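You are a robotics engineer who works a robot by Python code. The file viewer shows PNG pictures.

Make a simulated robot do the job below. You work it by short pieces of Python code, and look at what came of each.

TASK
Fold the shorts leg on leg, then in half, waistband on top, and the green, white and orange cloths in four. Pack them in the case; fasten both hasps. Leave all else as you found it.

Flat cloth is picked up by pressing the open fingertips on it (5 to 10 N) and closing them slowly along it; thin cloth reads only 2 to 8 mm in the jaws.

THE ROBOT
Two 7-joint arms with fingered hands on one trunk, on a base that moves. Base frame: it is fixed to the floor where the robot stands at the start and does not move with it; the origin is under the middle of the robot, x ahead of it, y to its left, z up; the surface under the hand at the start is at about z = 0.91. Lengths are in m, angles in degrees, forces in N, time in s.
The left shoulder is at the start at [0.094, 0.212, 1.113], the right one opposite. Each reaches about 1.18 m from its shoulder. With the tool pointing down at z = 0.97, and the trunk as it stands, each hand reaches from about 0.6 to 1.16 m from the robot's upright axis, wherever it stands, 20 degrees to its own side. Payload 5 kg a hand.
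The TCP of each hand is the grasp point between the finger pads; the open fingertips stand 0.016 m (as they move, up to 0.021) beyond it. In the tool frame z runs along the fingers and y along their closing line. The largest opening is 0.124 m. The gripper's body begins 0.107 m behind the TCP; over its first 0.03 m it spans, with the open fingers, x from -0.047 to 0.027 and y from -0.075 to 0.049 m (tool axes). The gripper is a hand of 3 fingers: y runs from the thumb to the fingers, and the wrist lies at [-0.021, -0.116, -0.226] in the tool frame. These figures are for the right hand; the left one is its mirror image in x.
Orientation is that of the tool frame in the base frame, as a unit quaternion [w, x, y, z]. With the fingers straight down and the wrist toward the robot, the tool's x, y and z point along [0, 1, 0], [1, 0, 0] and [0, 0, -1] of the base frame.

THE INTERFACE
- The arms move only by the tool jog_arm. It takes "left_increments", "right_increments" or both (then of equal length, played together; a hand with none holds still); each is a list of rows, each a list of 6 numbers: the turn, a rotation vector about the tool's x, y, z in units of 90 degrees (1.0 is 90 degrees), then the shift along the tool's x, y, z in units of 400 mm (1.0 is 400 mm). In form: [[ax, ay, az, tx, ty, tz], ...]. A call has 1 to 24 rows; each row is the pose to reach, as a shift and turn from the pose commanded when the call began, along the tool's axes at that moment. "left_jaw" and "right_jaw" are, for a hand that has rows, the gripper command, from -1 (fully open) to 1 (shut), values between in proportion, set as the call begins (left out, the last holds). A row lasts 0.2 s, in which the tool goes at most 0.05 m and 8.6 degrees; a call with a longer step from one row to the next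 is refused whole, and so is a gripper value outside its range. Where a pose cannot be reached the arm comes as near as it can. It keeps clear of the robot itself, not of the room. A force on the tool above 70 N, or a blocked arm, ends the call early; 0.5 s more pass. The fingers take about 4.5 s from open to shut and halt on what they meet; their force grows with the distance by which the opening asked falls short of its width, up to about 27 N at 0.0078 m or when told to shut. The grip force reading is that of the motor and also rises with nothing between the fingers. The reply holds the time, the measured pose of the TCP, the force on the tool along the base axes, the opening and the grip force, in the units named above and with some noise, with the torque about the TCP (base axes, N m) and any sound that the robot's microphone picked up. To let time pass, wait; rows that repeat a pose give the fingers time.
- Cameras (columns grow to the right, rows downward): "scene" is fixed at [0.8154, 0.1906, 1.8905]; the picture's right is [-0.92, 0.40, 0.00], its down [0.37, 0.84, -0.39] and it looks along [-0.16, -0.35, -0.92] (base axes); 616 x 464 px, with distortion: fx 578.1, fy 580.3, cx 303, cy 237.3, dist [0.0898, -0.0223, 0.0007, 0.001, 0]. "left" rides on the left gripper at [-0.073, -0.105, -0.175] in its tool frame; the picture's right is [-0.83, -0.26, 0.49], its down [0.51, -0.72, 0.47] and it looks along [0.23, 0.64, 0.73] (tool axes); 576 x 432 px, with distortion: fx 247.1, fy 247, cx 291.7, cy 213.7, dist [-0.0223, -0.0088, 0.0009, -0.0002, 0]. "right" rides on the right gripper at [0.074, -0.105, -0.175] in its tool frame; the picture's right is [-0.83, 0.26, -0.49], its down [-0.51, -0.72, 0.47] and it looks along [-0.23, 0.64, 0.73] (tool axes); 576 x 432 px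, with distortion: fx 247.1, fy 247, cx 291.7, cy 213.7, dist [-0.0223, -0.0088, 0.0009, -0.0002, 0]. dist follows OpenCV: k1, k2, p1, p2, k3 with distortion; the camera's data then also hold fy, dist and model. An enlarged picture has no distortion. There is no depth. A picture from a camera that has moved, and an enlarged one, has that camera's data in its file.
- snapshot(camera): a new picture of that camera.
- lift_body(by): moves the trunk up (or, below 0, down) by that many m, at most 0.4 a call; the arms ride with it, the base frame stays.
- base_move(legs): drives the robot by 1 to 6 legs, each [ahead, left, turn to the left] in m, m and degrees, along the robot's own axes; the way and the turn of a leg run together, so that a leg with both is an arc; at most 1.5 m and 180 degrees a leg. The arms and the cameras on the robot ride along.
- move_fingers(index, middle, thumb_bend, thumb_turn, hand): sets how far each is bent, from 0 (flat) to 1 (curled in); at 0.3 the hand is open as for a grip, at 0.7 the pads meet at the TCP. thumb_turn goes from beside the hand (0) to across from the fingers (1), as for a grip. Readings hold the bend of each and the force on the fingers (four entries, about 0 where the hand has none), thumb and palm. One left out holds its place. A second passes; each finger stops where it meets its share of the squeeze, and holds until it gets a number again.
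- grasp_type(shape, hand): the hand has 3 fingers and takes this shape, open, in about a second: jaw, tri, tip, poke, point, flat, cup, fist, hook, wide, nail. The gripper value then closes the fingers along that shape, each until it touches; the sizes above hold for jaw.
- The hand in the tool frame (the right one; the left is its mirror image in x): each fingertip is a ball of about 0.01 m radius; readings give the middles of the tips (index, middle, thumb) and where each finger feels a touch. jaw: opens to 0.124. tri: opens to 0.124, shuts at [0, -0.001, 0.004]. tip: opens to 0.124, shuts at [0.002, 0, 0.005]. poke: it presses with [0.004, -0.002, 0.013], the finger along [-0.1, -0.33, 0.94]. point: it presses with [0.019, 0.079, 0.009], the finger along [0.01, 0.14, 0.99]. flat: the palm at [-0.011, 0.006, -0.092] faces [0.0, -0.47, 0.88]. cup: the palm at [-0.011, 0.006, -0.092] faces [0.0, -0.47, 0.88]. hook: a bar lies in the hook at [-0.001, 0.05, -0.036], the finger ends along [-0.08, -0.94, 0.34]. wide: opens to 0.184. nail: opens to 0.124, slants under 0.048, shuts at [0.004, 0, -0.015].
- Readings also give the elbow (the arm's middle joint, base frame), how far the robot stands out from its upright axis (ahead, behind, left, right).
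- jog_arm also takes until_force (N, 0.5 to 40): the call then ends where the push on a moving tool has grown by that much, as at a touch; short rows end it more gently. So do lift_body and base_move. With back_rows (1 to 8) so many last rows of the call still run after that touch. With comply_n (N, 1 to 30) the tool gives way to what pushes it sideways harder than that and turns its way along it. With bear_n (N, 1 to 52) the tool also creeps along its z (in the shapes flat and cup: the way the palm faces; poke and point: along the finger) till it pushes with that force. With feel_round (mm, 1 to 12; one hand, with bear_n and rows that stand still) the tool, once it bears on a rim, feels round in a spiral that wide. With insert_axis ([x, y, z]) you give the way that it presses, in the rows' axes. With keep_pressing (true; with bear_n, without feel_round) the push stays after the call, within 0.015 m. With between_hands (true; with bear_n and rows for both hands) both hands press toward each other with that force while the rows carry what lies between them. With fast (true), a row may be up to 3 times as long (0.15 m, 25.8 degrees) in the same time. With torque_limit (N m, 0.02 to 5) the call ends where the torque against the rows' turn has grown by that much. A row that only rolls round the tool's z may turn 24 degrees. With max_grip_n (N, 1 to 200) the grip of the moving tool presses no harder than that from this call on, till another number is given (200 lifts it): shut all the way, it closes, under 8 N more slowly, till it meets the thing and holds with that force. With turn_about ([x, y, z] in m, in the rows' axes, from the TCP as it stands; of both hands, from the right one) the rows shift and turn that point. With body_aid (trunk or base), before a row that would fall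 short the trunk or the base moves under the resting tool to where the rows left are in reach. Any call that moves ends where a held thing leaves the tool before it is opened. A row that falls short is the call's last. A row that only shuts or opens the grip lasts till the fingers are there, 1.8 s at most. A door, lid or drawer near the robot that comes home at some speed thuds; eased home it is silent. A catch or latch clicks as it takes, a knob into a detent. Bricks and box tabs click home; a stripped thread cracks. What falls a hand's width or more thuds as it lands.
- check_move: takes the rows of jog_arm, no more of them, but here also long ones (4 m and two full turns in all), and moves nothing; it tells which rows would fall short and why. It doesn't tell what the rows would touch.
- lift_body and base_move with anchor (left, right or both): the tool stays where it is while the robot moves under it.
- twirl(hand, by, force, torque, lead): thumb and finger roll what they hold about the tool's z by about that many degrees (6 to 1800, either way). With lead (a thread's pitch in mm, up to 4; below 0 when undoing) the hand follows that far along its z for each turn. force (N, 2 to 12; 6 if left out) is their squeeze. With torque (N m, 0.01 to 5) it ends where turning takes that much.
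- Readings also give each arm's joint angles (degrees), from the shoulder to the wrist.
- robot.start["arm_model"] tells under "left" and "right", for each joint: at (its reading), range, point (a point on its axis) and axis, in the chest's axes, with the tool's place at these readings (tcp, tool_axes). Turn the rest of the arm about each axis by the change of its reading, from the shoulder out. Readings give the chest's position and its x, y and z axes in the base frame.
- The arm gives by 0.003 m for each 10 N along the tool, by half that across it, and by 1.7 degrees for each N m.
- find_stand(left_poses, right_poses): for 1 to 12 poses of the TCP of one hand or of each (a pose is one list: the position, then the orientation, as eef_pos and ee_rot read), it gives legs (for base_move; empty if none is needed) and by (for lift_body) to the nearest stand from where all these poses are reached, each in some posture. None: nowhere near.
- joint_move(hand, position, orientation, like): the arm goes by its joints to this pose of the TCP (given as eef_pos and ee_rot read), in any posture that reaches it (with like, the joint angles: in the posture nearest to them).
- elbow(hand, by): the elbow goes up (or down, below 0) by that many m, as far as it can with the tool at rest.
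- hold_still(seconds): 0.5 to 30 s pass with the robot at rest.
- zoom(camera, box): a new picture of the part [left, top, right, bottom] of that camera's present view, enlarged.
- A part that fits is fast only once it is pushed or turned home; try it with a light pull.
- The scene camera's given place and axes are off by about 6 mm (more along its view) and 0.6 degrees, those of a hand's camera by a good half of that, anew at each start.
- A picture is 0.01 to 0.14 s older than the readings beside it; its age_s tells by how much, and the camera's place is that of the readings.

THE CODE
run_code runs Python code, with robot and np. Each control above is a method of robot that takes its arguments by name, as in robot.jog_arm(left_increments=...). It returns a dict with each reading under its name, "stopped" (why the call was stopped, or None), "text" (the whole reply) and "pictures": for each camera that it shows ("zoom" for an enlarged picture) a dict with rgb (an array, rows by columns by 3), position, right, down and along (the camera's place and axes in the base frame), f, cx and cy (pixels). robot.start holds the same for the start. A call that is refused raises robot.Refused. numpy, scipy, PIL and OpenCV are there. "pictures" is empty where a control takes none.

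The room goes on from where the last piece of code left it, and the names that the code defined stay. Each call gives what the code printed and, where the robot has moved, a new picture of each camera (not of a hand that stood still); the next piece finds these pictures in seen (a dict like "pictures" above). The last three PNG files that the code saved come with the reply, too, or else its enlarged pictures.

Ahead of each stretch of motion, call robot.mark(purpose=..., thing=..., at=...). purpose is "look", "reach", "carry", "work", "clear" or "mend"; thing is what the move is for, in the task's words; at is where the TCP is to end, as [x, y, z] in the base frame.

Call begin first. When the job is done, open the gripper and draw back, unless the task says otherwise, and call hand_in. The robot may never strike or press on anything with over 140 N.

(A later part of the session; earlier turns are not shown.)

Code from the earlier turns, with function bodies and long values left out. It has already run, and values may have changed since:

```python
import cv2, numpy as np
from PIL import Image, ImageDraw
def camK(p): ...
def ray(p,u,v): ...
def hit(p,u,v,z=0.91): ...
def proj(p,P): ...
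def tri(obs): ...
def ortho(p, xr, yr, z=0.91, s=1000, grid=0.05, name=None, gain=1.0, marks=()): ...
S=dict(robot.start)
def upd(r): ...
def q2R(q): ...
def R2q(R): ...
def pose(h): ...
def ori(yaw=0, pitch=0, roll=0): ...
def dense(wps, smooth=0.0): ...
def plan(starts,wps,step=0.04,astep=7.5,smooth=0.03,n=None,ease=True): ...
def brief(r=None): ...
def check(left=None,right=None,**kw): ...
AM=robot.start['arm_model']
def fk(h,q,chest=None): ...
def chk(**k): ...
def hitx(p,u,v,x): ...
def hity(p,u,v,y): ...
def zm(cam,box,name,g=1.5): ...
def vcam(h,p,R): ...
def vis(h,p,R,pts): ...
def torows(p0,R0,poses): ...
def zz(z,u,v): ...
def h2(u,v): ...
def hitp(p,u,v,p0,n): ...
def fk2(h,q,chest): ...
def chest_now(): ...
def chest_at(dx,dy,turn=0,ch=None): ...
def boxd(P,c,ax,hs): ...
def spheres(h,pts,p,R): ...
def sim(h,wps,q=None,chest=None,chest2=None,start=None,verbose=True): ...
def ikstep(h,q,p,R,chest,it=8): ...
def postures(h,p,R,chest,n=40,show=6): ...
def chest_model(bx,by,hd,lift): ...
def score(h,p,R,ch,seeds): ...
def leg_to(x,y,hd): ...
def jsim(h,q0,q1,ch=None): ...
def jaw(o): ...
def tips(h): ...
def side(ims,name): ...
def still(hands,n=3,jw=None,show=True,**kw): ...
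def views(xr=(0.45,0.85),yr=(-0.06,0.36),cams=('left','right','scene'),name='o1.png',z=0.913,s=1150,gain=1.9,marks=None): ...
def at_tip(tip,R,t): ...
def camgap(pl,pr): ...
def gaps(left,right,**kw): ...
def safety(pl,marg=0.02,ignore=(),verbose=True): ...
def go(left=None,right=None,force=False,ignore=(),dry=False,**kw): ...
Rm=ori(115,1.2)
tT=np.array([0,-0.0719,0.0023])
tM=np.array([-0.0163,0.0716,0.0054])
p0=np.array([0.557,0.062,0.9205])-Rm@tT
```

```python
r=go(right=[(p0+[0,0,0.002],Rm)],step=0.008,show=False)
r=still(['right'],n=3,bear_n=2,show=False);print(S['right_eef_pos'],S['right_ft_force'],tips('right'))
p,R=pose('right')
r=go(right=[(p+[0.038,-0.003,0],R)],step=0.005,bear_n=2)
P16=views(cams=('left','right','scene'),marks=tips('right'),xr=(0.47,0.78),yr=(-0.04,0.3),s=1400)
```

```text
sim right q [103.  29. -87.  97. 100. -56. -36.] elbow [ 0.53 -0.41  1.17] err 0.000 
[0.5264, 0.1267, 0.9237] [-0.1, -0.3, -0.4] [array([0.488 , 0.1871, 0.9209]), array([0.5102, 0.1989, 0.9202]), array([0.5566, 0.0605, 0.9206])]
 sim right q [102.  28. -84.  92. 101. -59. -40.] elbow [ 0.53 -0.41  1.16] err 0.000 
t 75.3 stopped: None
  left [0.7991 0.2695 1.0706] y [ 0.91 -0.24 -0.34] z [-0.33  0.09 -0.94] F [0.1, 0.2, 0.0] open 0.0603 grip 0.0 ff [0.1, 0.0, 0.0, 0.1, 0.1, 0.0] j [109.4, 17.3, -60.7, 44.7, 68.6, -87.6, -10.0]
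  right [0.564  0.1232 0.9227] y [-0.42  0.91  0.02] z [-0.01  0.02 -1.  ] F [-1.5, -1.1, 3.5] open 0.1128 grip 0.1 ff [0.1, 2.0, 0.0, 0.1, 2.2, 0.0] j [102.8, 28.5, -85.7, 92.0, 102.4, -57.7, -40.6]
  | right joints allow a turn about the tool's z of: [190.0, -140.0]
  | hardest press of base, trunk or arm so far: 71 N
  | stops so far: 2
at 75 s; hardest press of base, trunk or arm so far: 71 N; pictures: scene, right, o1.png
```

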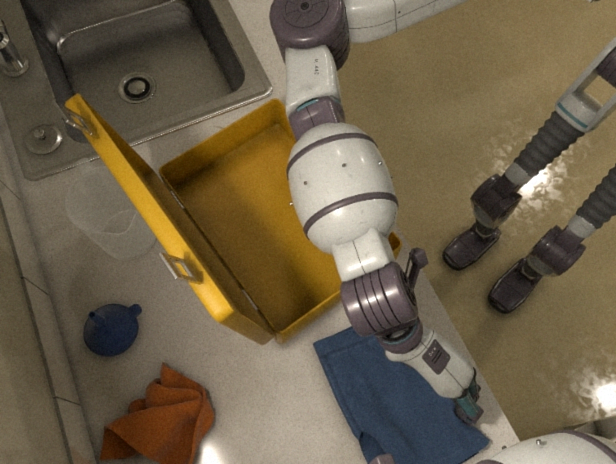

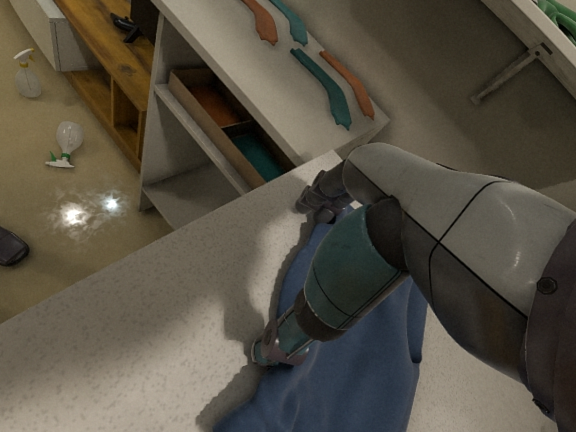

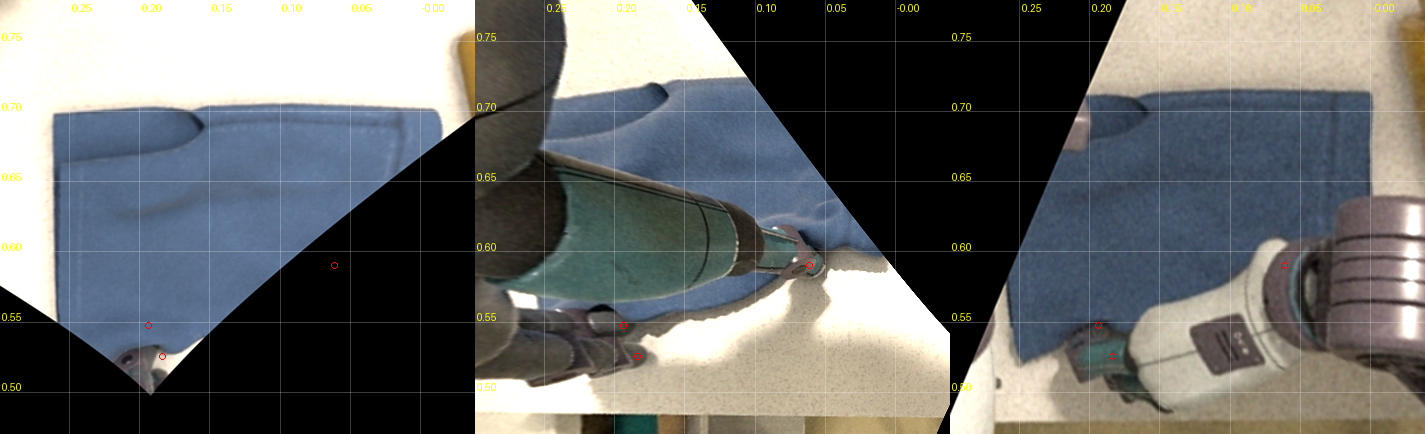

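```python
p,R=pose('right');Rm=ori(110,1.6)
robot.mark(purpose='mend',thing='shorts',at=[0.563,0.13,0.925])
r=go(right=[(p+[-0.008,0,0.012],R),([0.555,0.127,0.955],Rm)],step=0.015,show=False)
r=go(right=[([0.561,0.13,0.945],Rm)],n=9,rj=jaw(0.036))
print(tips('right'))
P17=views(cams=('left','right','scene'),marks=tips('right'),xr=(0.47,0.78),yr=(-0.04,0.3),s=1400)
```

```text
sim right q [104.  30. -85.  96. 100. -57. -32.] elbow [ 0.53 -0.42  1.18] err 0.000 
 sim right q [103.  29. -83.  94.  98. -57. -33.] elbow [ 0.53 -0.41  1.16] err 0.000 
t 81.6 stopped: None
  left [0.7996 0.2698 1.07  ] y [ 0.91 -0.24 -0.34] z [-0.33  0.09 -0.94] F [0.1, 0.2, 0.0] open 0.0603 grip 0.1 ff [0.1, 0.1, 0.0, 0.0, 0.1, 0.1] j [109.3, 17.2, -60.7, 44.7, 68.6, -87.5, -10.0]
  right [0.561  0.1293 0.9446] y [-0.34  0.94  0.03] z [-0.01  0.02 -1.  ] F [-0.2, 0.0, -0.3] open 0.0351 grip 0.0 ff [0.0, 0.0, 0.0, 0.0, 0.1, 0.1] j [104.4, 29.1, -86.0, 94.3, 100.4, -55.7, -33.2]
  | right joints allow a turn about the tool's z of: [180.0, -150.0]
  | hardest press of base, trunk or arm so far: 71 N
  | stops so far: 2
[array([0.5431, 0.1518, 0.9398]), array([0.5657, 0.1603, 0.9408]), array([0.5709, 0.1023, 0.9391])]
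at 82 s; hardest press of base, trunk or arm so far: 71 N; pictures: scene, right, o1.png
```

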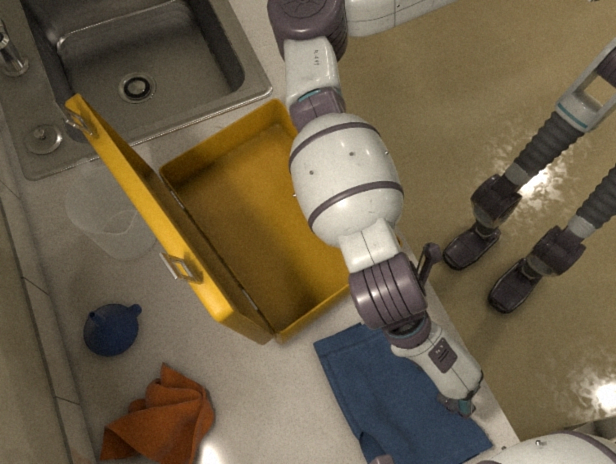

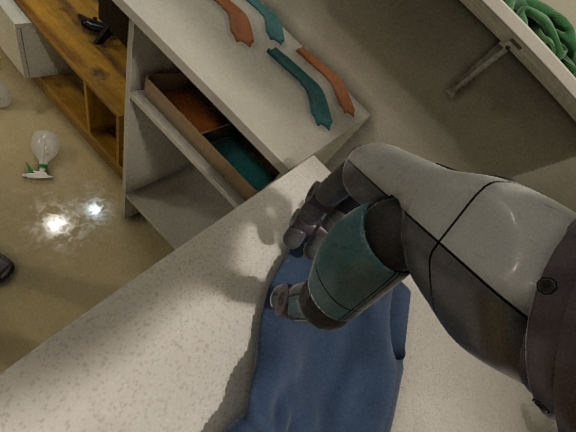

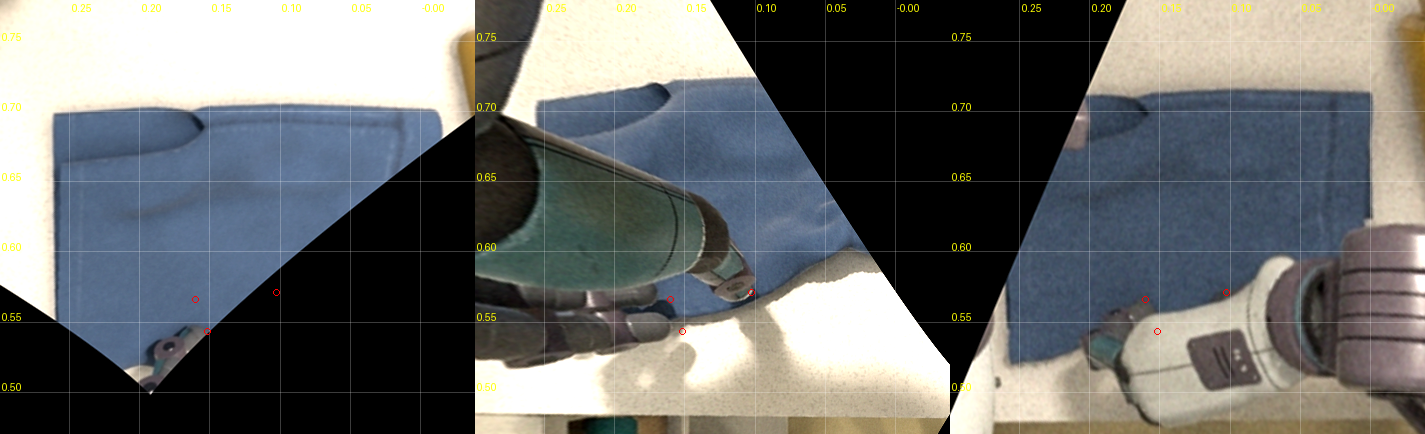

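```python
def pinch(hands,n=7,show=True):
    r=still(hands,n=4,bear_n=n,show=False)
    z={h:(S[h+'_eef_pos'],S[h+'_ft_force']) for h in hands}
    r=still(hands,n=3,jw=1,bear_n=n,show=False)
    if show:
        for h in hands:print(' pinch',h,z[h],'->',S[h+'_eef_pos'],S[h+'_ft_force'],'open',S[h+'_opening'],'grip',S[h+'_finger_force'])
    return r
r=go(right=[([0.565,0.13,0.928],Rm)],step=0.012,show=False)
pinch(['right'])
r=go(right=[([0.575,0.13,0.96],Rm)],step=0.015)
a=zm('right',[200,180,440,432],'z0.png',2.2)
d=zm('scene',[310,300,490,464],'z1.png',1.9)
```

```text
sim right q [103.  29. -86.  93. 100. -55. -34.] elbow [ 0.53 -0.41  1.17] err 0.000 
 pinch right ([0.565, 0.1307, 0.9273], [-0.4, -1.6, 6.3]) -> [0.565, 0.1307, 0.9271] [0.3, -1.2, 8.2] open 0.0 grip 27.2
 sim right q [104.  29. -84.  92. 101. -58. -34.] elbow [ 0.53 -0.41  1.18] err 0.000 
t 87.1 stopped: None
  left [0.7997 0.2698 1.0701] y [ 0.91 -0.24 -0.34] z [-0.33  0.09 -0.94] F [0.1, 0.4, 0.0] open 0.0603 grip 0.0 ff [0.1, 0.0, 0.1, 0.0, 0.0, 0.0] j [109.3, 17.2, -60.7, 44.7, 68.6, -87.5, -10.0]
  right [0.5759 0.1301 0.9566] y [-0.34  0.94  0.03] z [-0.01  0.02 -1.  ] F [-0.2, -0.3, -0.4] open 0.0 grip 26.5 ff [0.0, 0.0, 0.0, 0.0, 0.0, 0.1] j [104.4, 28.6, -84.1, 92.3, 101.1, -57.8, -34.6]
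  | right joints allow a turn about the tool's z of: [190.0, -150.0]
  | hardest press of base, trunk or arm so far: 71 N
  | stops so far: 2
at 87 s; hardest press of base, trunk or arm so far: 71 N; pictures: scene, right, z0.png, z1.png
```

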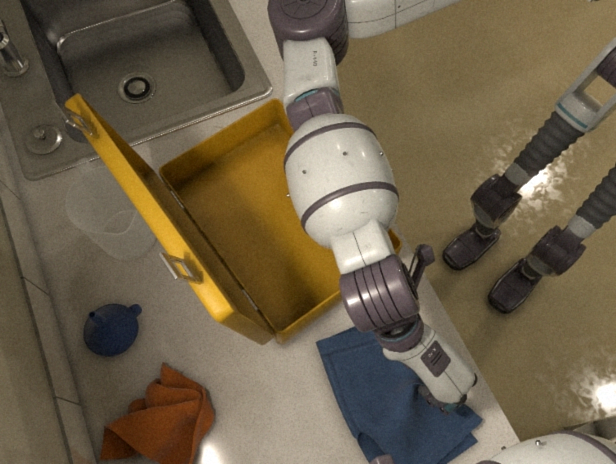

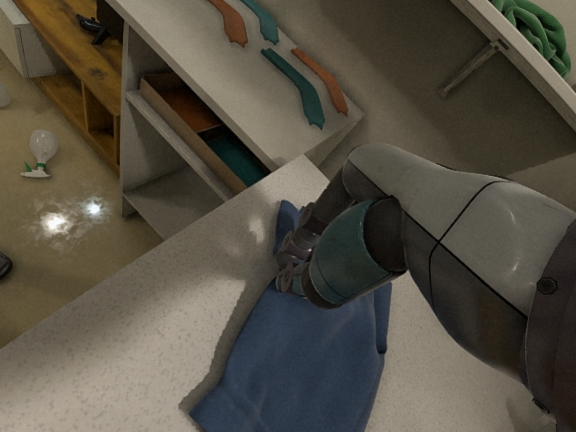

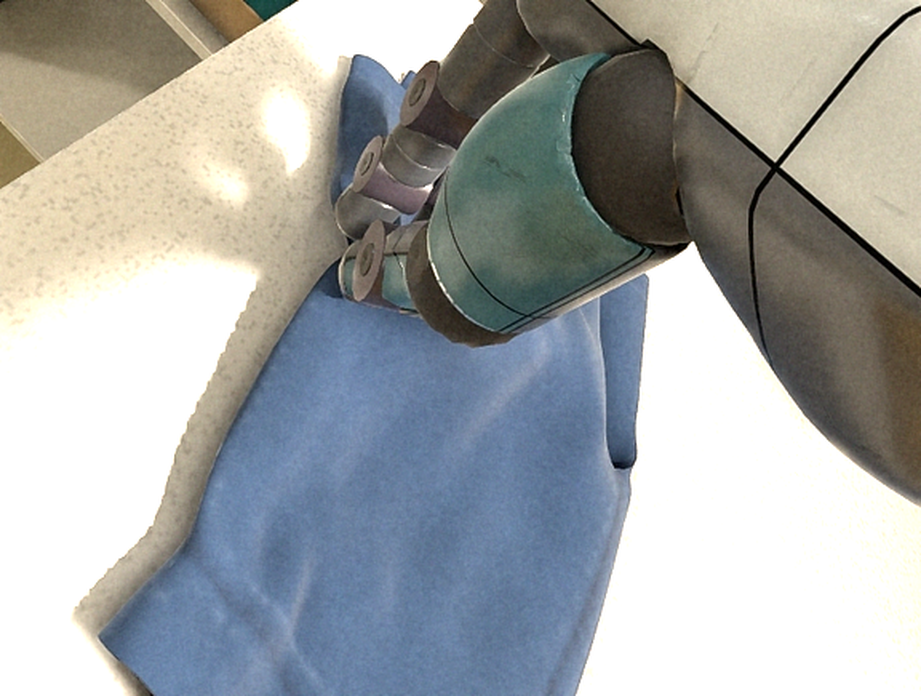

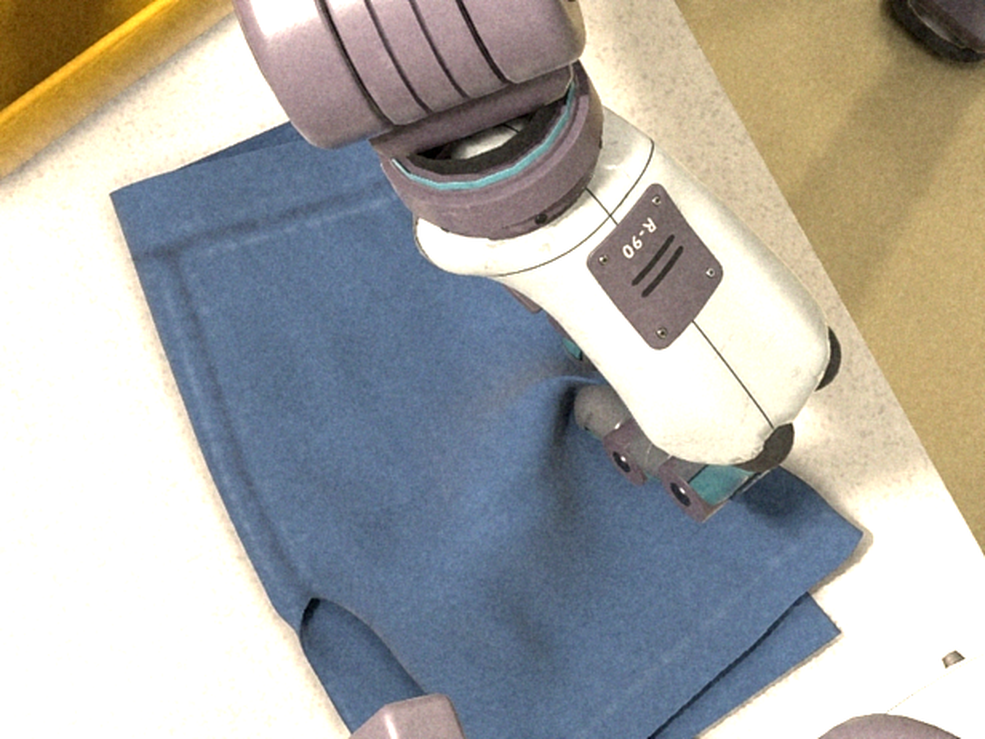

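```python
robot.mark(purpose='mend',thing='shorts',at=[0.60,0.13,0.935])
r=go(right=[([0.62,0.13,1.0],Rm),([0.67,0.13,1.035],Rm)],step=0.02,show=False)
d=zm('scene',[280,300,490,464],'z0.png',1.9)
r=go(right=[([0.625,0.13,0.995],Rm),([0.602,0.13,0.945],Rm)],step=0.015)
P18=views(cams=('left','right','scene'),marks=tips('right'),xr=(0.47,0.78),yr=(-0.04,0.3),s=1400)
```

```text
sim right q [108.  25. -78.  77. 107. -68. -44.] elbow [ 0.54 -0.37  1.21] err 0.000 
 sim right q [102.  28. -82.  88. 101. -60. -39.] elbow [ 0.53 -0.4   1.16] err 0.000 
t 91.5 stopped: None
  left [0.7997 0.2699 1.0701] y [ 0.91 -0.24 -0.34] z [-0.33  0.09 -0.94] F [0.0, 0.0, 0.1] open 0.0603 grip 0.0 ff [0.1, 0.1, 0.0, 0.0, 0.1, 0.0] j [109.4, 17.3, -60.7, 44.7, 68.6, -87.6, -10.0]
  right [0.6025 0.1303 0.9454] y [-0.34  0.94  0.03] z [-0.01  0.03 -1.  ] F [0.6, 0.2, -0.1] open 0.0 grip 27.2 ff [0.1, 0.0, 0.0, 0.0, 0.0, 0.0] j [103.5, 27.9, -83.5, 88.1, 102.2, -58.3, -38.8]
  | right joints allow a turn about the tool's z of: [190.0, -140.0]
  | hardest press of base, trunk or arm so far: 71 N
  | stops so far: 2
at 91 s; hardest press of base, trunk or arm so far: 71 N; pictures: scene, right, z0.png, o1.png
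```

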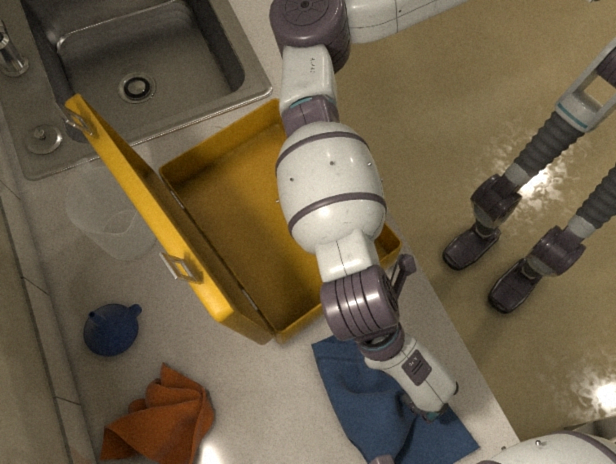

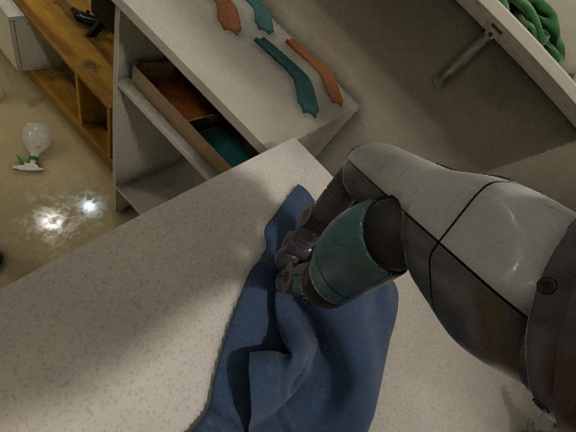

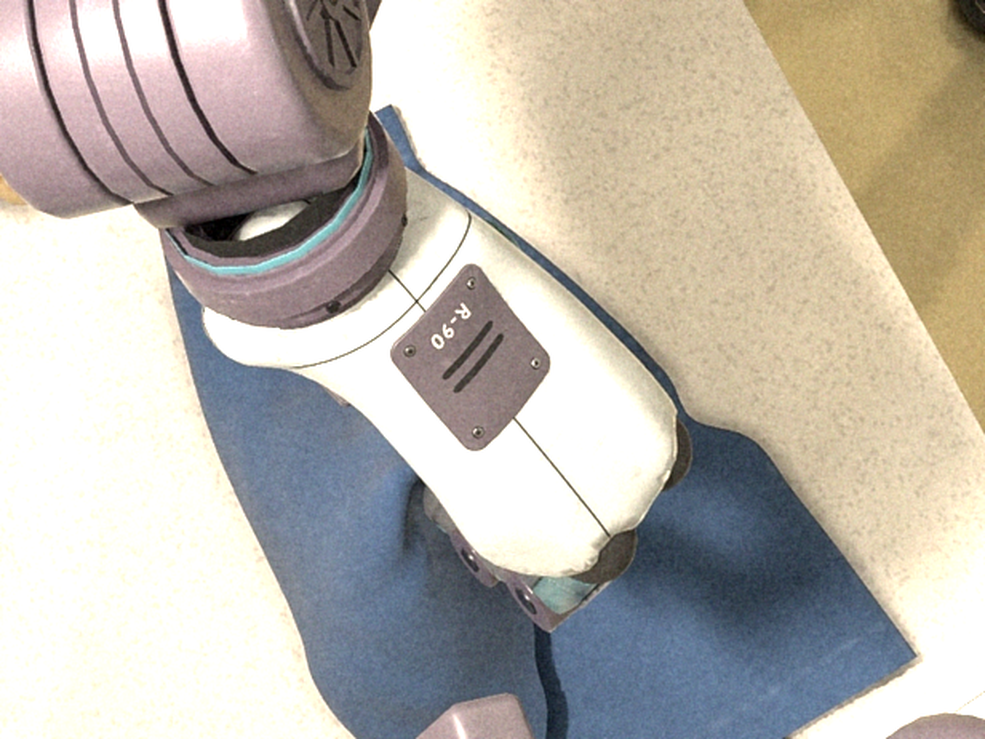

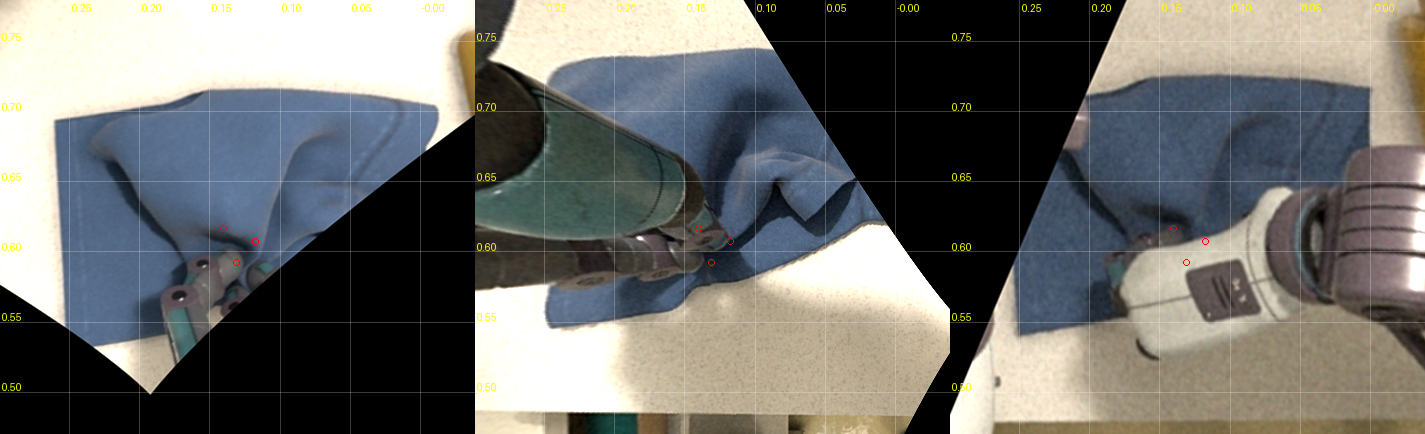

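```python
def swivel(h,q,p,R,ch,dz):
    q=np.array(q,float);z0=fk2(h,q,ch)[2][3][2];lo,hi=np.array(AM[h]['range']).T
    for _ in range(200):
        tp,tR,pts,axs=fk2(h,q,ch)
        if (pts[3][2]-z0)*np.sign(dz)>=abs(dz):break
        J=np.vstack([np.cross(axs,tp-pts).T,0.3*axs.T]);nv=np.linalg.svd(J)[2][-1]
        g=np.cross(axs[:3],pts[3]-pts[:3])[:,2]@nv[:3]
        q2=q+nv*np.sign(g*dz)*1.5
        if (q2<lo+3).any() or (q2>hi-3).any() or abs(g)<0.01:break
        q,_,_=ikstep(h,q2,p,R,ch,it=1)
    return q
ch=chest_now()
for dz in (0.06,0.1):
    q=swivel('left',S['left_joint angles'],*pose('left'),ch,dz);print(dz,q.round(0),fk2('left',q,ch)[2][3])
    sim('left',[([0.66,0.27,1.0],ori(-30,10)),([0.63,0.19,0.94],ori(-30,30)),([0.55,0.25,0.94],ori(-15,25))],q=q)
```

```text
0.06 [119.  20. -88.  45.  92. -78.  -8.] [0.3326 0.3142 1.2869]
    left [0.66 0.27 1.  ] q [103.  53. -79.  93.  92. -45. -13.] elbow [0.11 0.49 1.2 ] err 0.000
    left [0.63 0.19 0.94] q [ 89.  58. -78. 106.  77. -16.  -4.] elbow [0.06 0.5  1.14] err 0.000
    left [0.55 0.25 0.94] q [ 75.  68. -64. 118.  43. -28.  33.] elbow [-0.04  0.51  1.13] err 0.000
   clear {'shelf': (-0.06, 'elbow'), 'lowunit': (0.094, 'thumb'), 'counter': (0.043, 'thumb')}
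0.1 [ 125.   19. -105.   45.  108.  -71.  -10.] [0.3311 0.309  1.3272]
    left [0.66 0.27 1.  ] q [116.  54. -97.  93. 100. -37. -14.] elbow [0.12 0.49 1.26] err 0.000
    left [0.63 0.19 0.94] q [102.  58. -95. 106.  74.  -9.   5.] elbow [0.07 0.5  1.19] err 0.000
    left [0.55 0.25 0.94] q [ 83.  69. -73. 118.  40. -26.  38.] elbow [-0.03  0.52  1.16] err 0.000
   clear {'shelf': (-0.071, 'elbow'), 'lowunit': (0.094, 'thumb'), 'counter': (0.043, 'thumb')}
at 91 s; hardest press of base, trunk or arm so far: 71 N; pictures: none, as the robot has not moved
```

```python
bx,by,bh=S['robot x, y, heading'];c2=chest_at(-0.11-bx,-0.3-by,26-bh)
qr,_,_=sim('right',[pose('right')],chest2=c2)
sim('right',[([0.67,0.13,1.04],ori(110,0)),([0.6,0.12,0.94],ori(110,0)),([0.62,0.05,0.94],ori(20,20)),([0.8,0.05,0.94],ori(10,0))],q=qr,chest=c2)
print(fk2('left',S['left_joint angles'],c2)[0], camgap(fk2('left',S['left_joint angles'],c2)[:2],pose('right')))
sim('left',[([0.66,0.27,1.0],ori(-30,10)),([0.63,0.19,0.94],ori(-30,30)),([0.55,0.25,0.94],ori(-15,25)),([0.63,0.18,0.94],ori(-90,0,-40)),([0.8,0.25,0.93],ori(0,0))],chest=c2);
```

```text
right [0.602 0.13  0.945] q [103.  22. -79.  71. 101. -61. -42.] elbow [ 0.51 -0.39  1.16] err 0.000
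   clear {'counter': (0.079, 'thumb'), 'case': (0.086, 'fore1'), 'lid': (0.075, 'wrist')}
    right [0.67 0.13 1.04] q [109.  17. -76.  58. 105. -71. -48.] elbow [ 0.51 -0.35  1.22] err 0.000
    right [0.6  0.12 0.94] q [102.  22. -78.  73.  99. -63. -41.] elbow [ 0.51 -0.4   1.16] err 0.000
    right [0.62 0.05 0.94] q [ 89.  30. -76. 107.  12. -84.  78.] elbow [ 0.49 -0.47  1.07] err 0.000
    right [0.8  0.05 0.94] q [ 97.  21. -69.  68.  37. -78.  61.] elbow [ 0.5  -0.39  1.13] err 0.000
   clear {'counter': (0.055, 'thumb'), 'case': (0.03, 'fore1'), 'lid': (0.005, 'hand1')}
[0.6842 0.2605 1.0709] 0.09336164497278487
    left [0.66 0.27 1.  ] q [ 91.  31. -47.  65.  85. -67. -37.] elbow [0.11 0.3  1.1 ] err 0.000
    left [0.63 0.19 0.94] q [ 71.  35. -39.  83.  91. -47. -42.] elbow [0.02 0.29 1.  ] err 0.000
    left [0.55 0.25 0.94] q [ 66.  48. -39.  97.  73. -41. -15.] elbow [-0.07  0.33  1.02] err 0.000
    left [0.63 0.18 0.94] q [ 108.    1.  -69.    4.  102. -115.  -84.] elbow [0.3  0.11 1.21] err 0.140
    left [0.8  0.25 0.93] q [109.  -3. -87.   2. 105. -52. -30.] elbow [0.31 0.07 1.21] err 0.033
   clear {'shelf': (0.092, 'fore1'), 'lowunit': (0.043, 'elbow'), 'counter': (0.043, 'thumb')}
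at 91 s; hardest press of base, trunk or arm so far: 71 N; pictures: none, as the robot has not moved
```

```python
robot.mark(purpose='mend',thing='shorts',at=[0.66,0.13,1.03])
r=upd(robot.base_move(legs=[leg_to(-0.075,-0.275,24)],anchor='right'));brief(r);print(S['robot x, y, heading'],S['left_elbow'],S['right_elbow'])
if not r['stopped']:
    r=go(right=[([0.63,0.13,0.995],ori(110,3)),([0.665,0.13,1.035],ori(110,10))],left=[([0.60,0.30,1.02],ori(-20,10))],step=0.025)
    print(S['left_elbow'])
```

```text
t 94.4 stopped: None
  left [0.7406 0.2544 1.0701] y [ 0.93 -0.15 -0.34] z [-0.34  0.06 -0.94] F [-0.3, 0.2, 0.1] open 0.0603 grip 0.0 ff [0.1, 0.0, 0.0, 0.1, 0.0, 0.0] j [109.3, 17.2, -60.8, 44.6, 68.6, -87.5, -10.1]
  right [0.6035 0.1292 0.9449] y [-0.34  0.94  0.03] z [-0.01  0.03 -1.  ] F [0.3, 0.1, 0.1] open 0.0 grip 27.1 ff [0.0, 0.0, 0.1, 0.0, 0.0, 0.1] j [103.9, 23.7, -83.2, 79.1, 101.6, -57.6, -37.7]
  | hardest press of base, trunk or arm so far: 71 N
  | stops so far: 2
[-0.0704, -0.2734, 24.0] [0.2819, 0.2371, 1.2261] [0.5451, -0.4062, 1.1729]
 sim left q [ 84.  49. -47.  89.  80. -62. -16.] elbow [0.04 0.38 1.1 ] err 0.000 
 sim right q [105.  23. -73.  71. 109. -63. -47.] elbow [ 0.55 -0.4   1.18] err 0.000 {('lid', 'wrist'): 0.011}
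Traceback (most recent call last):
  File "code58", line 5, in <module>
    r=go(right=[([0.63,0.13,0.995],ori(110,3)),([0.665,0.13,1.035],ori(110,10))],left=[([0.60,0.30,1.02],ori(-20,10))],step=0.025)
  File "code44", line 29, in go
    if not ok and not force: raise RuntimeError('not moved: clearance check failed')
                             ^^^^^^^^^^^^^^^^^^^^^^^^^^^^^^^^^^^^^^^^^^^^^^^^^^^^^^^
RuntimeError: not moved: clearance check failed
at 94 s; hardest press of base, trunk or arm so far: 71 N; pictures: scene, left
```

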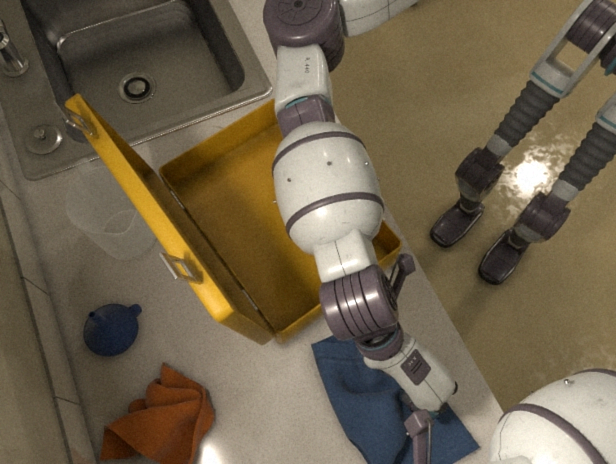

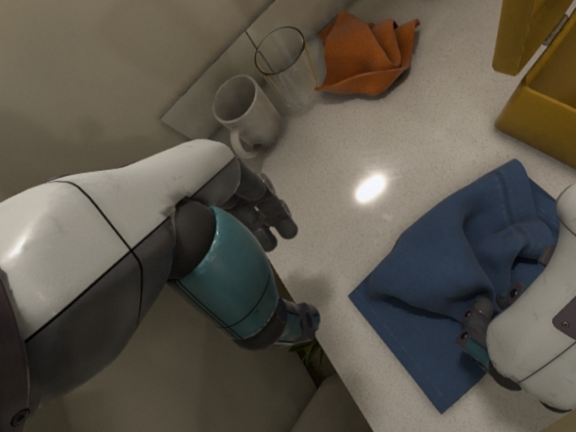

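```python
r=go(right=[([0.625,0.13,0.995],ori(108,2)),([0.655,0.13,1.03],ori(105,2))],left=[([0.68,0.30,1.05],ori(-18,-5)),([0.58,0.305,1.0],ori(-20,12))],step=0.025)
print(S['left_elbow'])
a=zm('left',[300,100,576,330],'z0.png',2.2)
```

```text
sim left q [ 80.  51. -45.  92.  82. -58. -17.] elbow [0.01 0.38 1.09] err 0.000 
 sim right q [108.  23. -79.  73. 103. -63. -35.] elbow [ 0.55 -0.4   1.21] err 0.000 
t 96.6 stopped: None
  left [0.5803 0.3049 1.0007] y [ 0.92 -0.33  0.21] z [ 0.2  -0.07 -0.98] F [0.3, 0.0, 0.3] open 0.0603 grip 0.1 ff [0.1, 0.0, 0.0, 0.1, 0.1, 0.0] j [78.8, 50.9, -43.5, 92.2, 80.6, -58.7, -17.1]
  right [0.6552 0.1295 1.0295] y [-0.26  0.96  0.04] z [-0.01  0.04 -1.  ] F [0.0, -0.2, -1.0] open 0.0 grip 26.5 ff [0.1, 0.0, 0.1, 0.0, 0.1, 0.0] j [109.0, 22.9, -80.0, 73.4, 103.9, -62.4, -35.9]
  | left joints allow a turn about the tool's z of: [160.0, -180.0]
  | right joints allow a turn about the tool's z of: [220.0, -80.0]
  | hardest press of base, trunk or arm so far: 71 N
  | stops so far: 2
[0.0069, 0.3821, 1.088]
at 97 s; hardest press of base, trunk or arm so far: 71 N; pictures: scene, right, left, z0.png
```

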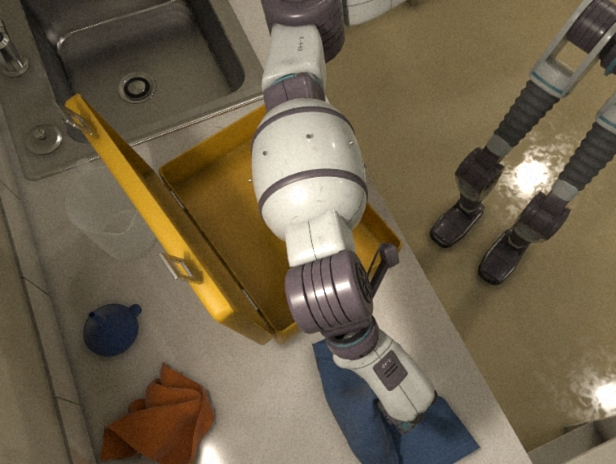

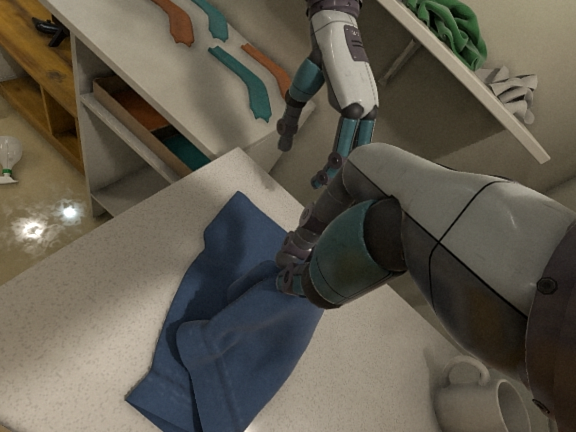

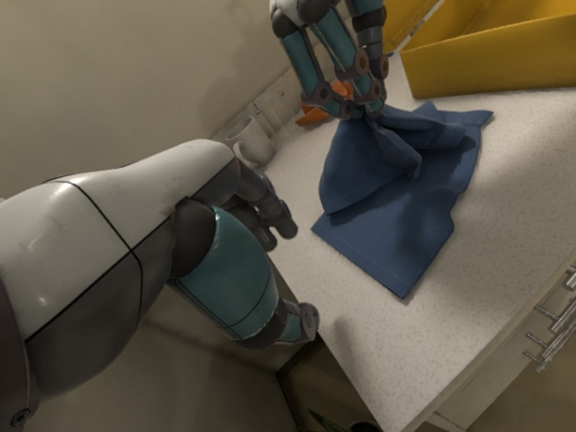

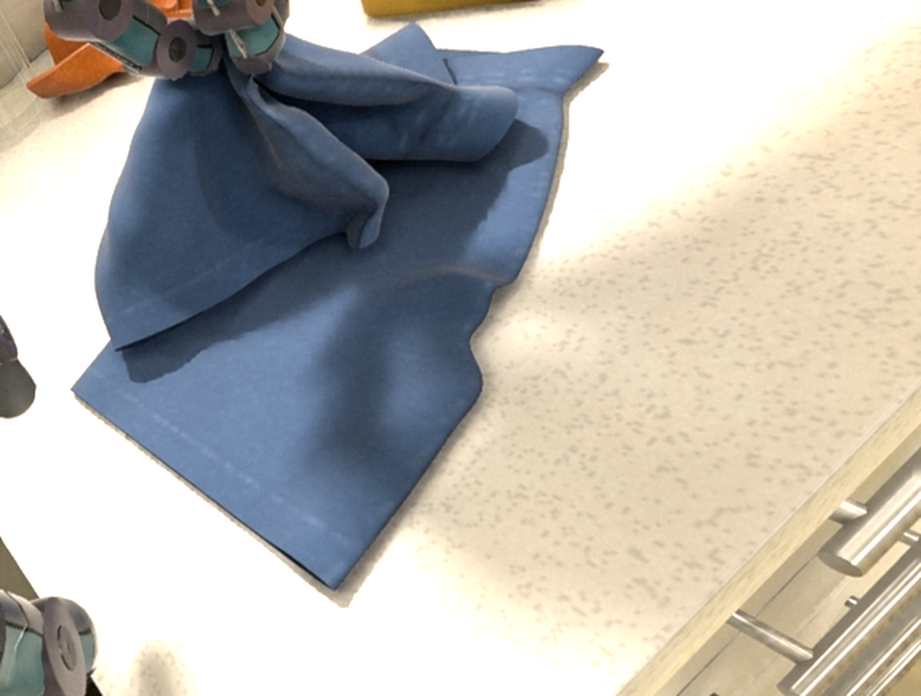

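```python
P19=dict(seen)
Zsh=zm('right',[390,0,560,170],'z2.png',1.8)
a=zm('left',[350,95,470,205],'z0.png',2.4)
b=zm('right',[160,230,340,400],'z1.png',2.4)
```

```text
at 97 s; hardest press of base, trunk or arm so far: 71 N; pictures: z2.png, z0.png, z1.png
```

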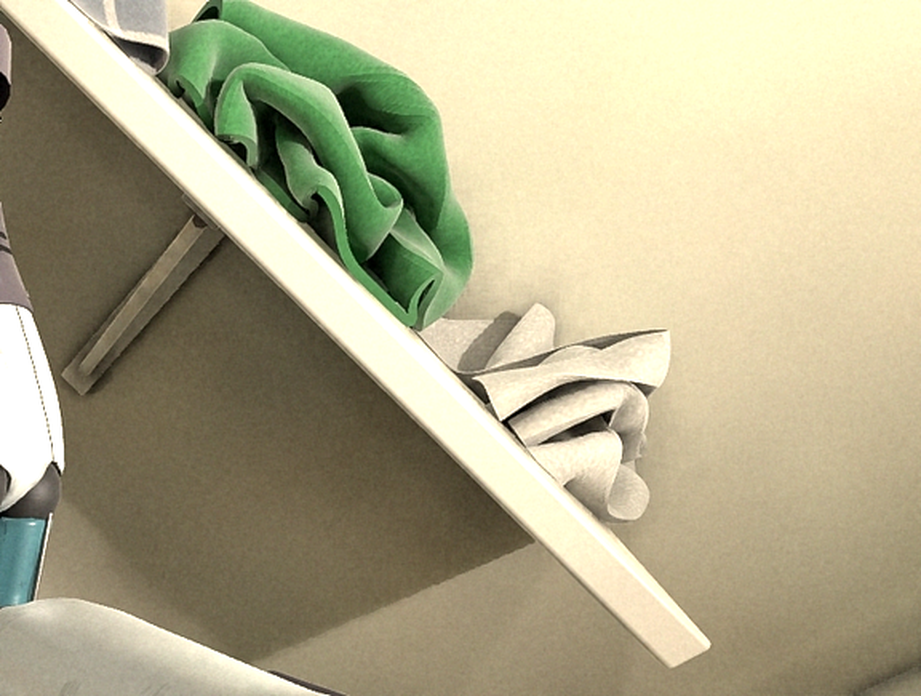

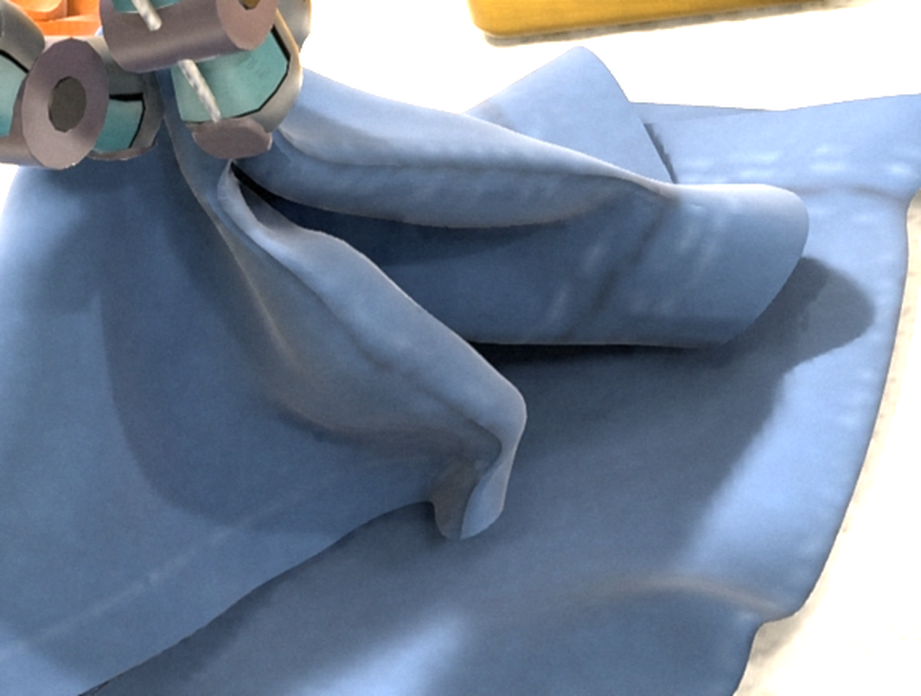

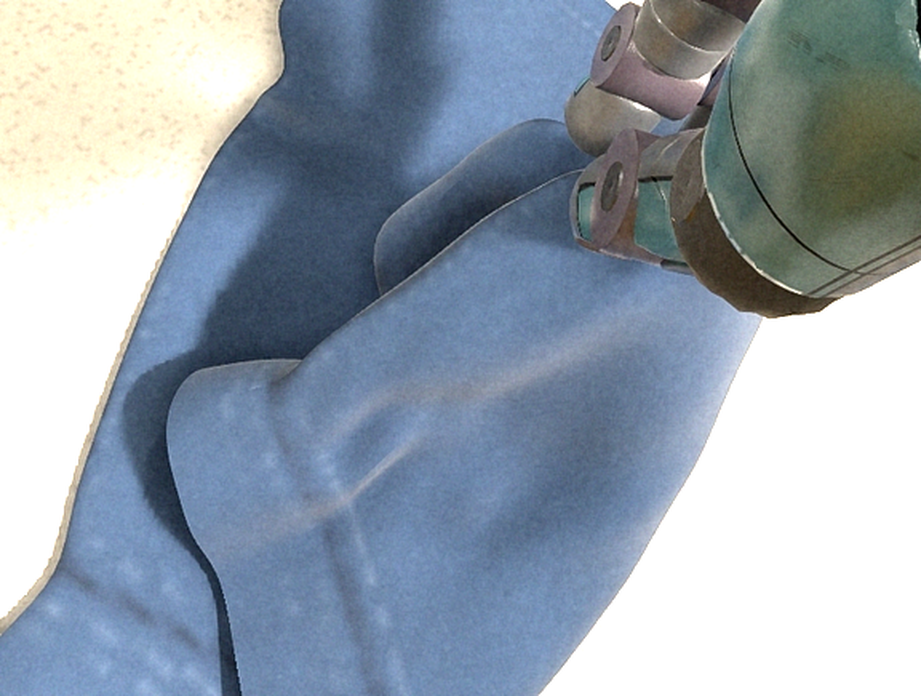

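```python
print('knee hem',tri([zz(a,522,405),zz(b,380,235)]))
print('knee waist',tri([zz(a,795,192),zz(b,185,380)]))
print('waist notch',tri([zz(a,668,186),zz(b,302,360)]))
print('edge bump',tri([zz(a,345,240),zz(b,525,122)]))
print('tip',hit(*zz(a,460,538),0.916),'hem',[hit(*zz(a,u,v),0.925) for u,v in [(420,500),(250,595),(85,692)]],'inner corner',hit(P19['left'],327,214,0.925))
def tips_at(h,p,R,o):
    sg=1 if h=='right' else -1;d=o/2+0.01
    return [p+R@np.array(t) for t in ([sg*.008,d,.005],[-sg*.015,d,.005],[0,-d,.0035])]
for yaw,roll in [(-90,45),(-75,45),(-75,55),(-60,45)]:
    Rg=ori(yaw,0,roll);pg=np.array([0.632,0.14,0.945])
    print(yaw,roll,camgap((pg,Rg),pose('right')),tips_at('left',pg,Rg,0.04))
    sim('left',[(pg-0.07*Rg[:,2],Rg),(pg,Rg)])
```

```text
knee hem (array([0.6264, 0.1117, 0.9373]), [0.004074731438278873, 0.00407473143827892])
knee waist (array([0.6126, 0.0556, 0.9428]), [0.004643412987405132, 0.0046434129874053905])
waist notch (array([0.6276, 0.0697, 0.9541]), [0.006631336664734258, 0.006631336664734386])
edge bump (array([0.6321, 0.1312, 0.9932]), [0.004591356921936352, 0.0045913569219364425])
tip [0.6276 0.1287 0.916 ] hem [array([0.6342, 0.1293, 0.925 ]), array([0.6481, 0.164 , 0.925 ]), array([0.6613, 0.2008, 0.925 ])] inner corner [0.6807 0.2306 0.925 ]
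-90 45 0.030752181838845115 [array([0.6299, 0.11  , 0.9358]), array([0.6461, 0.11  , 0.9521]), array([0.6345, 0.17  , 0.9425])]
    left [0.583 0.14  0.994] q [ 75.  46. -45. 104.  93. -59. -91.] elbow [0.02 0.36 1.05] err 0.000
    left [0.632 0.14  0.945] q [ 75.  41. -47.  95.  92. -57. -97.] elbow [0.06 0.34 1.03] err 0.000
   clear {'shelf': (0.054, 'fore1'), 'lowunit': (0.073, 'elbow'), 'counter': (0.059, 'thumb')}
-75 45 0.02669575862602775 [array([0.6377, 0.1105, 0.9358]), array([0.6534, 0.1147, 0.9521]), array([0.6266, 0.1696, 0.9425])]
    left [0.584 0.127 0.994] q [ 77.  48. -51. 111.  74. -50. -65.] elbow [0.02 0.37 1.06] err 0.000
    left [0.632 0.14  0.945] q [ 76.  44. -53. 102.  75. -47. -72.] elbow [0.05 0.35 1.04] err 0.000
   clear {'shelf': (0.058, 'fore1'), 'lowunit': (0.089, 'elbow'), 'counter': (0.059, 'thumb')}
-75 55 0.038253838443435544 [array([0.6393, 0.1109, 0.9356]), array([0.652 , 0.1143, 0.9544]), array([0.627 , 0.1697, 0.943 ])]
    left [0.577 0.125 0.985] q [ 72.  52. -52. 116.  66. -39. -65.] elbow [-0.02  0.37  1.06] err 0.000
    left [0.632 0.14  0.945] q [ 74.  46. -55. 105.  69. -36. -73.] elbow [0.02 0.36 1.04] err 0.000
   clear {'shelf': (0.058, 'fore1'), 'lowunit': (0.085, 'elbow'), 'counter': (0.05, 'thumb')}
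-60 45 0.021799412539922174 [array([0.6452, 0.113 , 0.9358]), array([0.6592, 0.1211, 0.9521]), array([0.6191, 0.1672, 0.9425])]
    left [0.589 0.115 0.994] q [ 79.  47. -56. 116.  51. -53. -36.] elbow [0.04 0.36 1.06] err 0.000
    left [0.632 0.14  0.945] q [ 78.  44. -58. 107.  52. -47. -43.] elbow [0.05 0.35 1.05] err 0.000
   clear {'shelf': (0.063, 'fore1'), 'lowunit': (0.095, 'elbow'), 'counter': (0.059, 'thumb')}
at 97 s; hardest press of base, trunk or arm so far: 71 N; pictures: none, as the robot has not moved
```

```python
Rg=ori(-78,0,62);pg=np.array([0.641,0.128,0.944])
robot.mark(purpose='mend',thing='shorts',at=[float(v) for v in pg])
wl=[([0.56,0.24,0.99],ori(-45,5,30)),([0.55,0.14,0.975],Rg),(pg-0.055*np.array([0.97,0.2,-0.2]),Rg)]
gaps(wl,None)
r=go(left=wl,lj=jaw(0.04),step=0.03,smooth=0.02)
def overlay(cam,pts,box,name,g=2.2):
    z=robot.zoom(camera=cam,box=box)['pictures']['zoom']
    I=Image.fromarray(np.clip(z['rgb']*float(g),0,255).astype(np.uint8));I=I.resize((int(I.width*1.6),int(I.height*1.6)),Image.LANCZOS);D=ImageDraw.Draw(I)
    for u,v in proj(z,pts):
        u=(u+.5)*1.6;v=(v+.5)*1.6;D.ellipse([u-5,v-5,u+5,v+5],outline=(255,0,0),width=2)
    I.save(name);z['k']=1.6;return z
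T=tips_at('left',pg,Rg,0.04)+[pg]
a=overlay('left',T,[220,150,420,330],'z0.png');b=overlay('right',T,[120,190,340,400],'z1.png')
```

```text
hand gap [0.097, 0.083, 0.072, 0.065, 0.064, 0.068, 0.076, 0.079, 0.074, 0.07, 0.068, 0.056, 0.051]
 sim left q [ 71.  52. -57. 114.  65. -28. -73.] elbow [-0.03  0.37  1.05] err 0.000 
t 100.1 stopped: None
  left [0.587  0.1169 0.9549] y [ 0.2  -0.98  0.  ] z [ 0.86  0.18 -0.47] F [-0.7, -0.1, 0.9] open 0.039 grip 0.2 ff [0.1, 0.1, 0.0, 0.0, 0.0, 0.1] j [70.5, 52.0, -56.5, 113.4, 66.2, -28.1, -73.8]
  right [0.6547 0.1297 1.0297] y [-0.26  0.97  0.04] z [-0.01  0.04 -1.  ] F [0.0, 0.0, -0.8] open 0.0 grip 27.0 ff [0.0, 0.0, 0.0, 0.0, 0.0, 0.1] j [109.0, 22.9, -80.1, 73.4, 103.9, -62.4, -35.9]
  | left joints allow a turn about the tool's z of: [220.0, -110.0]
  | hardest press of base, trunk or arm so far: 71 N
  | stops so far: 2
at 100 s; hardest press of base, trunk or arm so far: 71 N; pictures: scene, left, z0.png, z1.png
```

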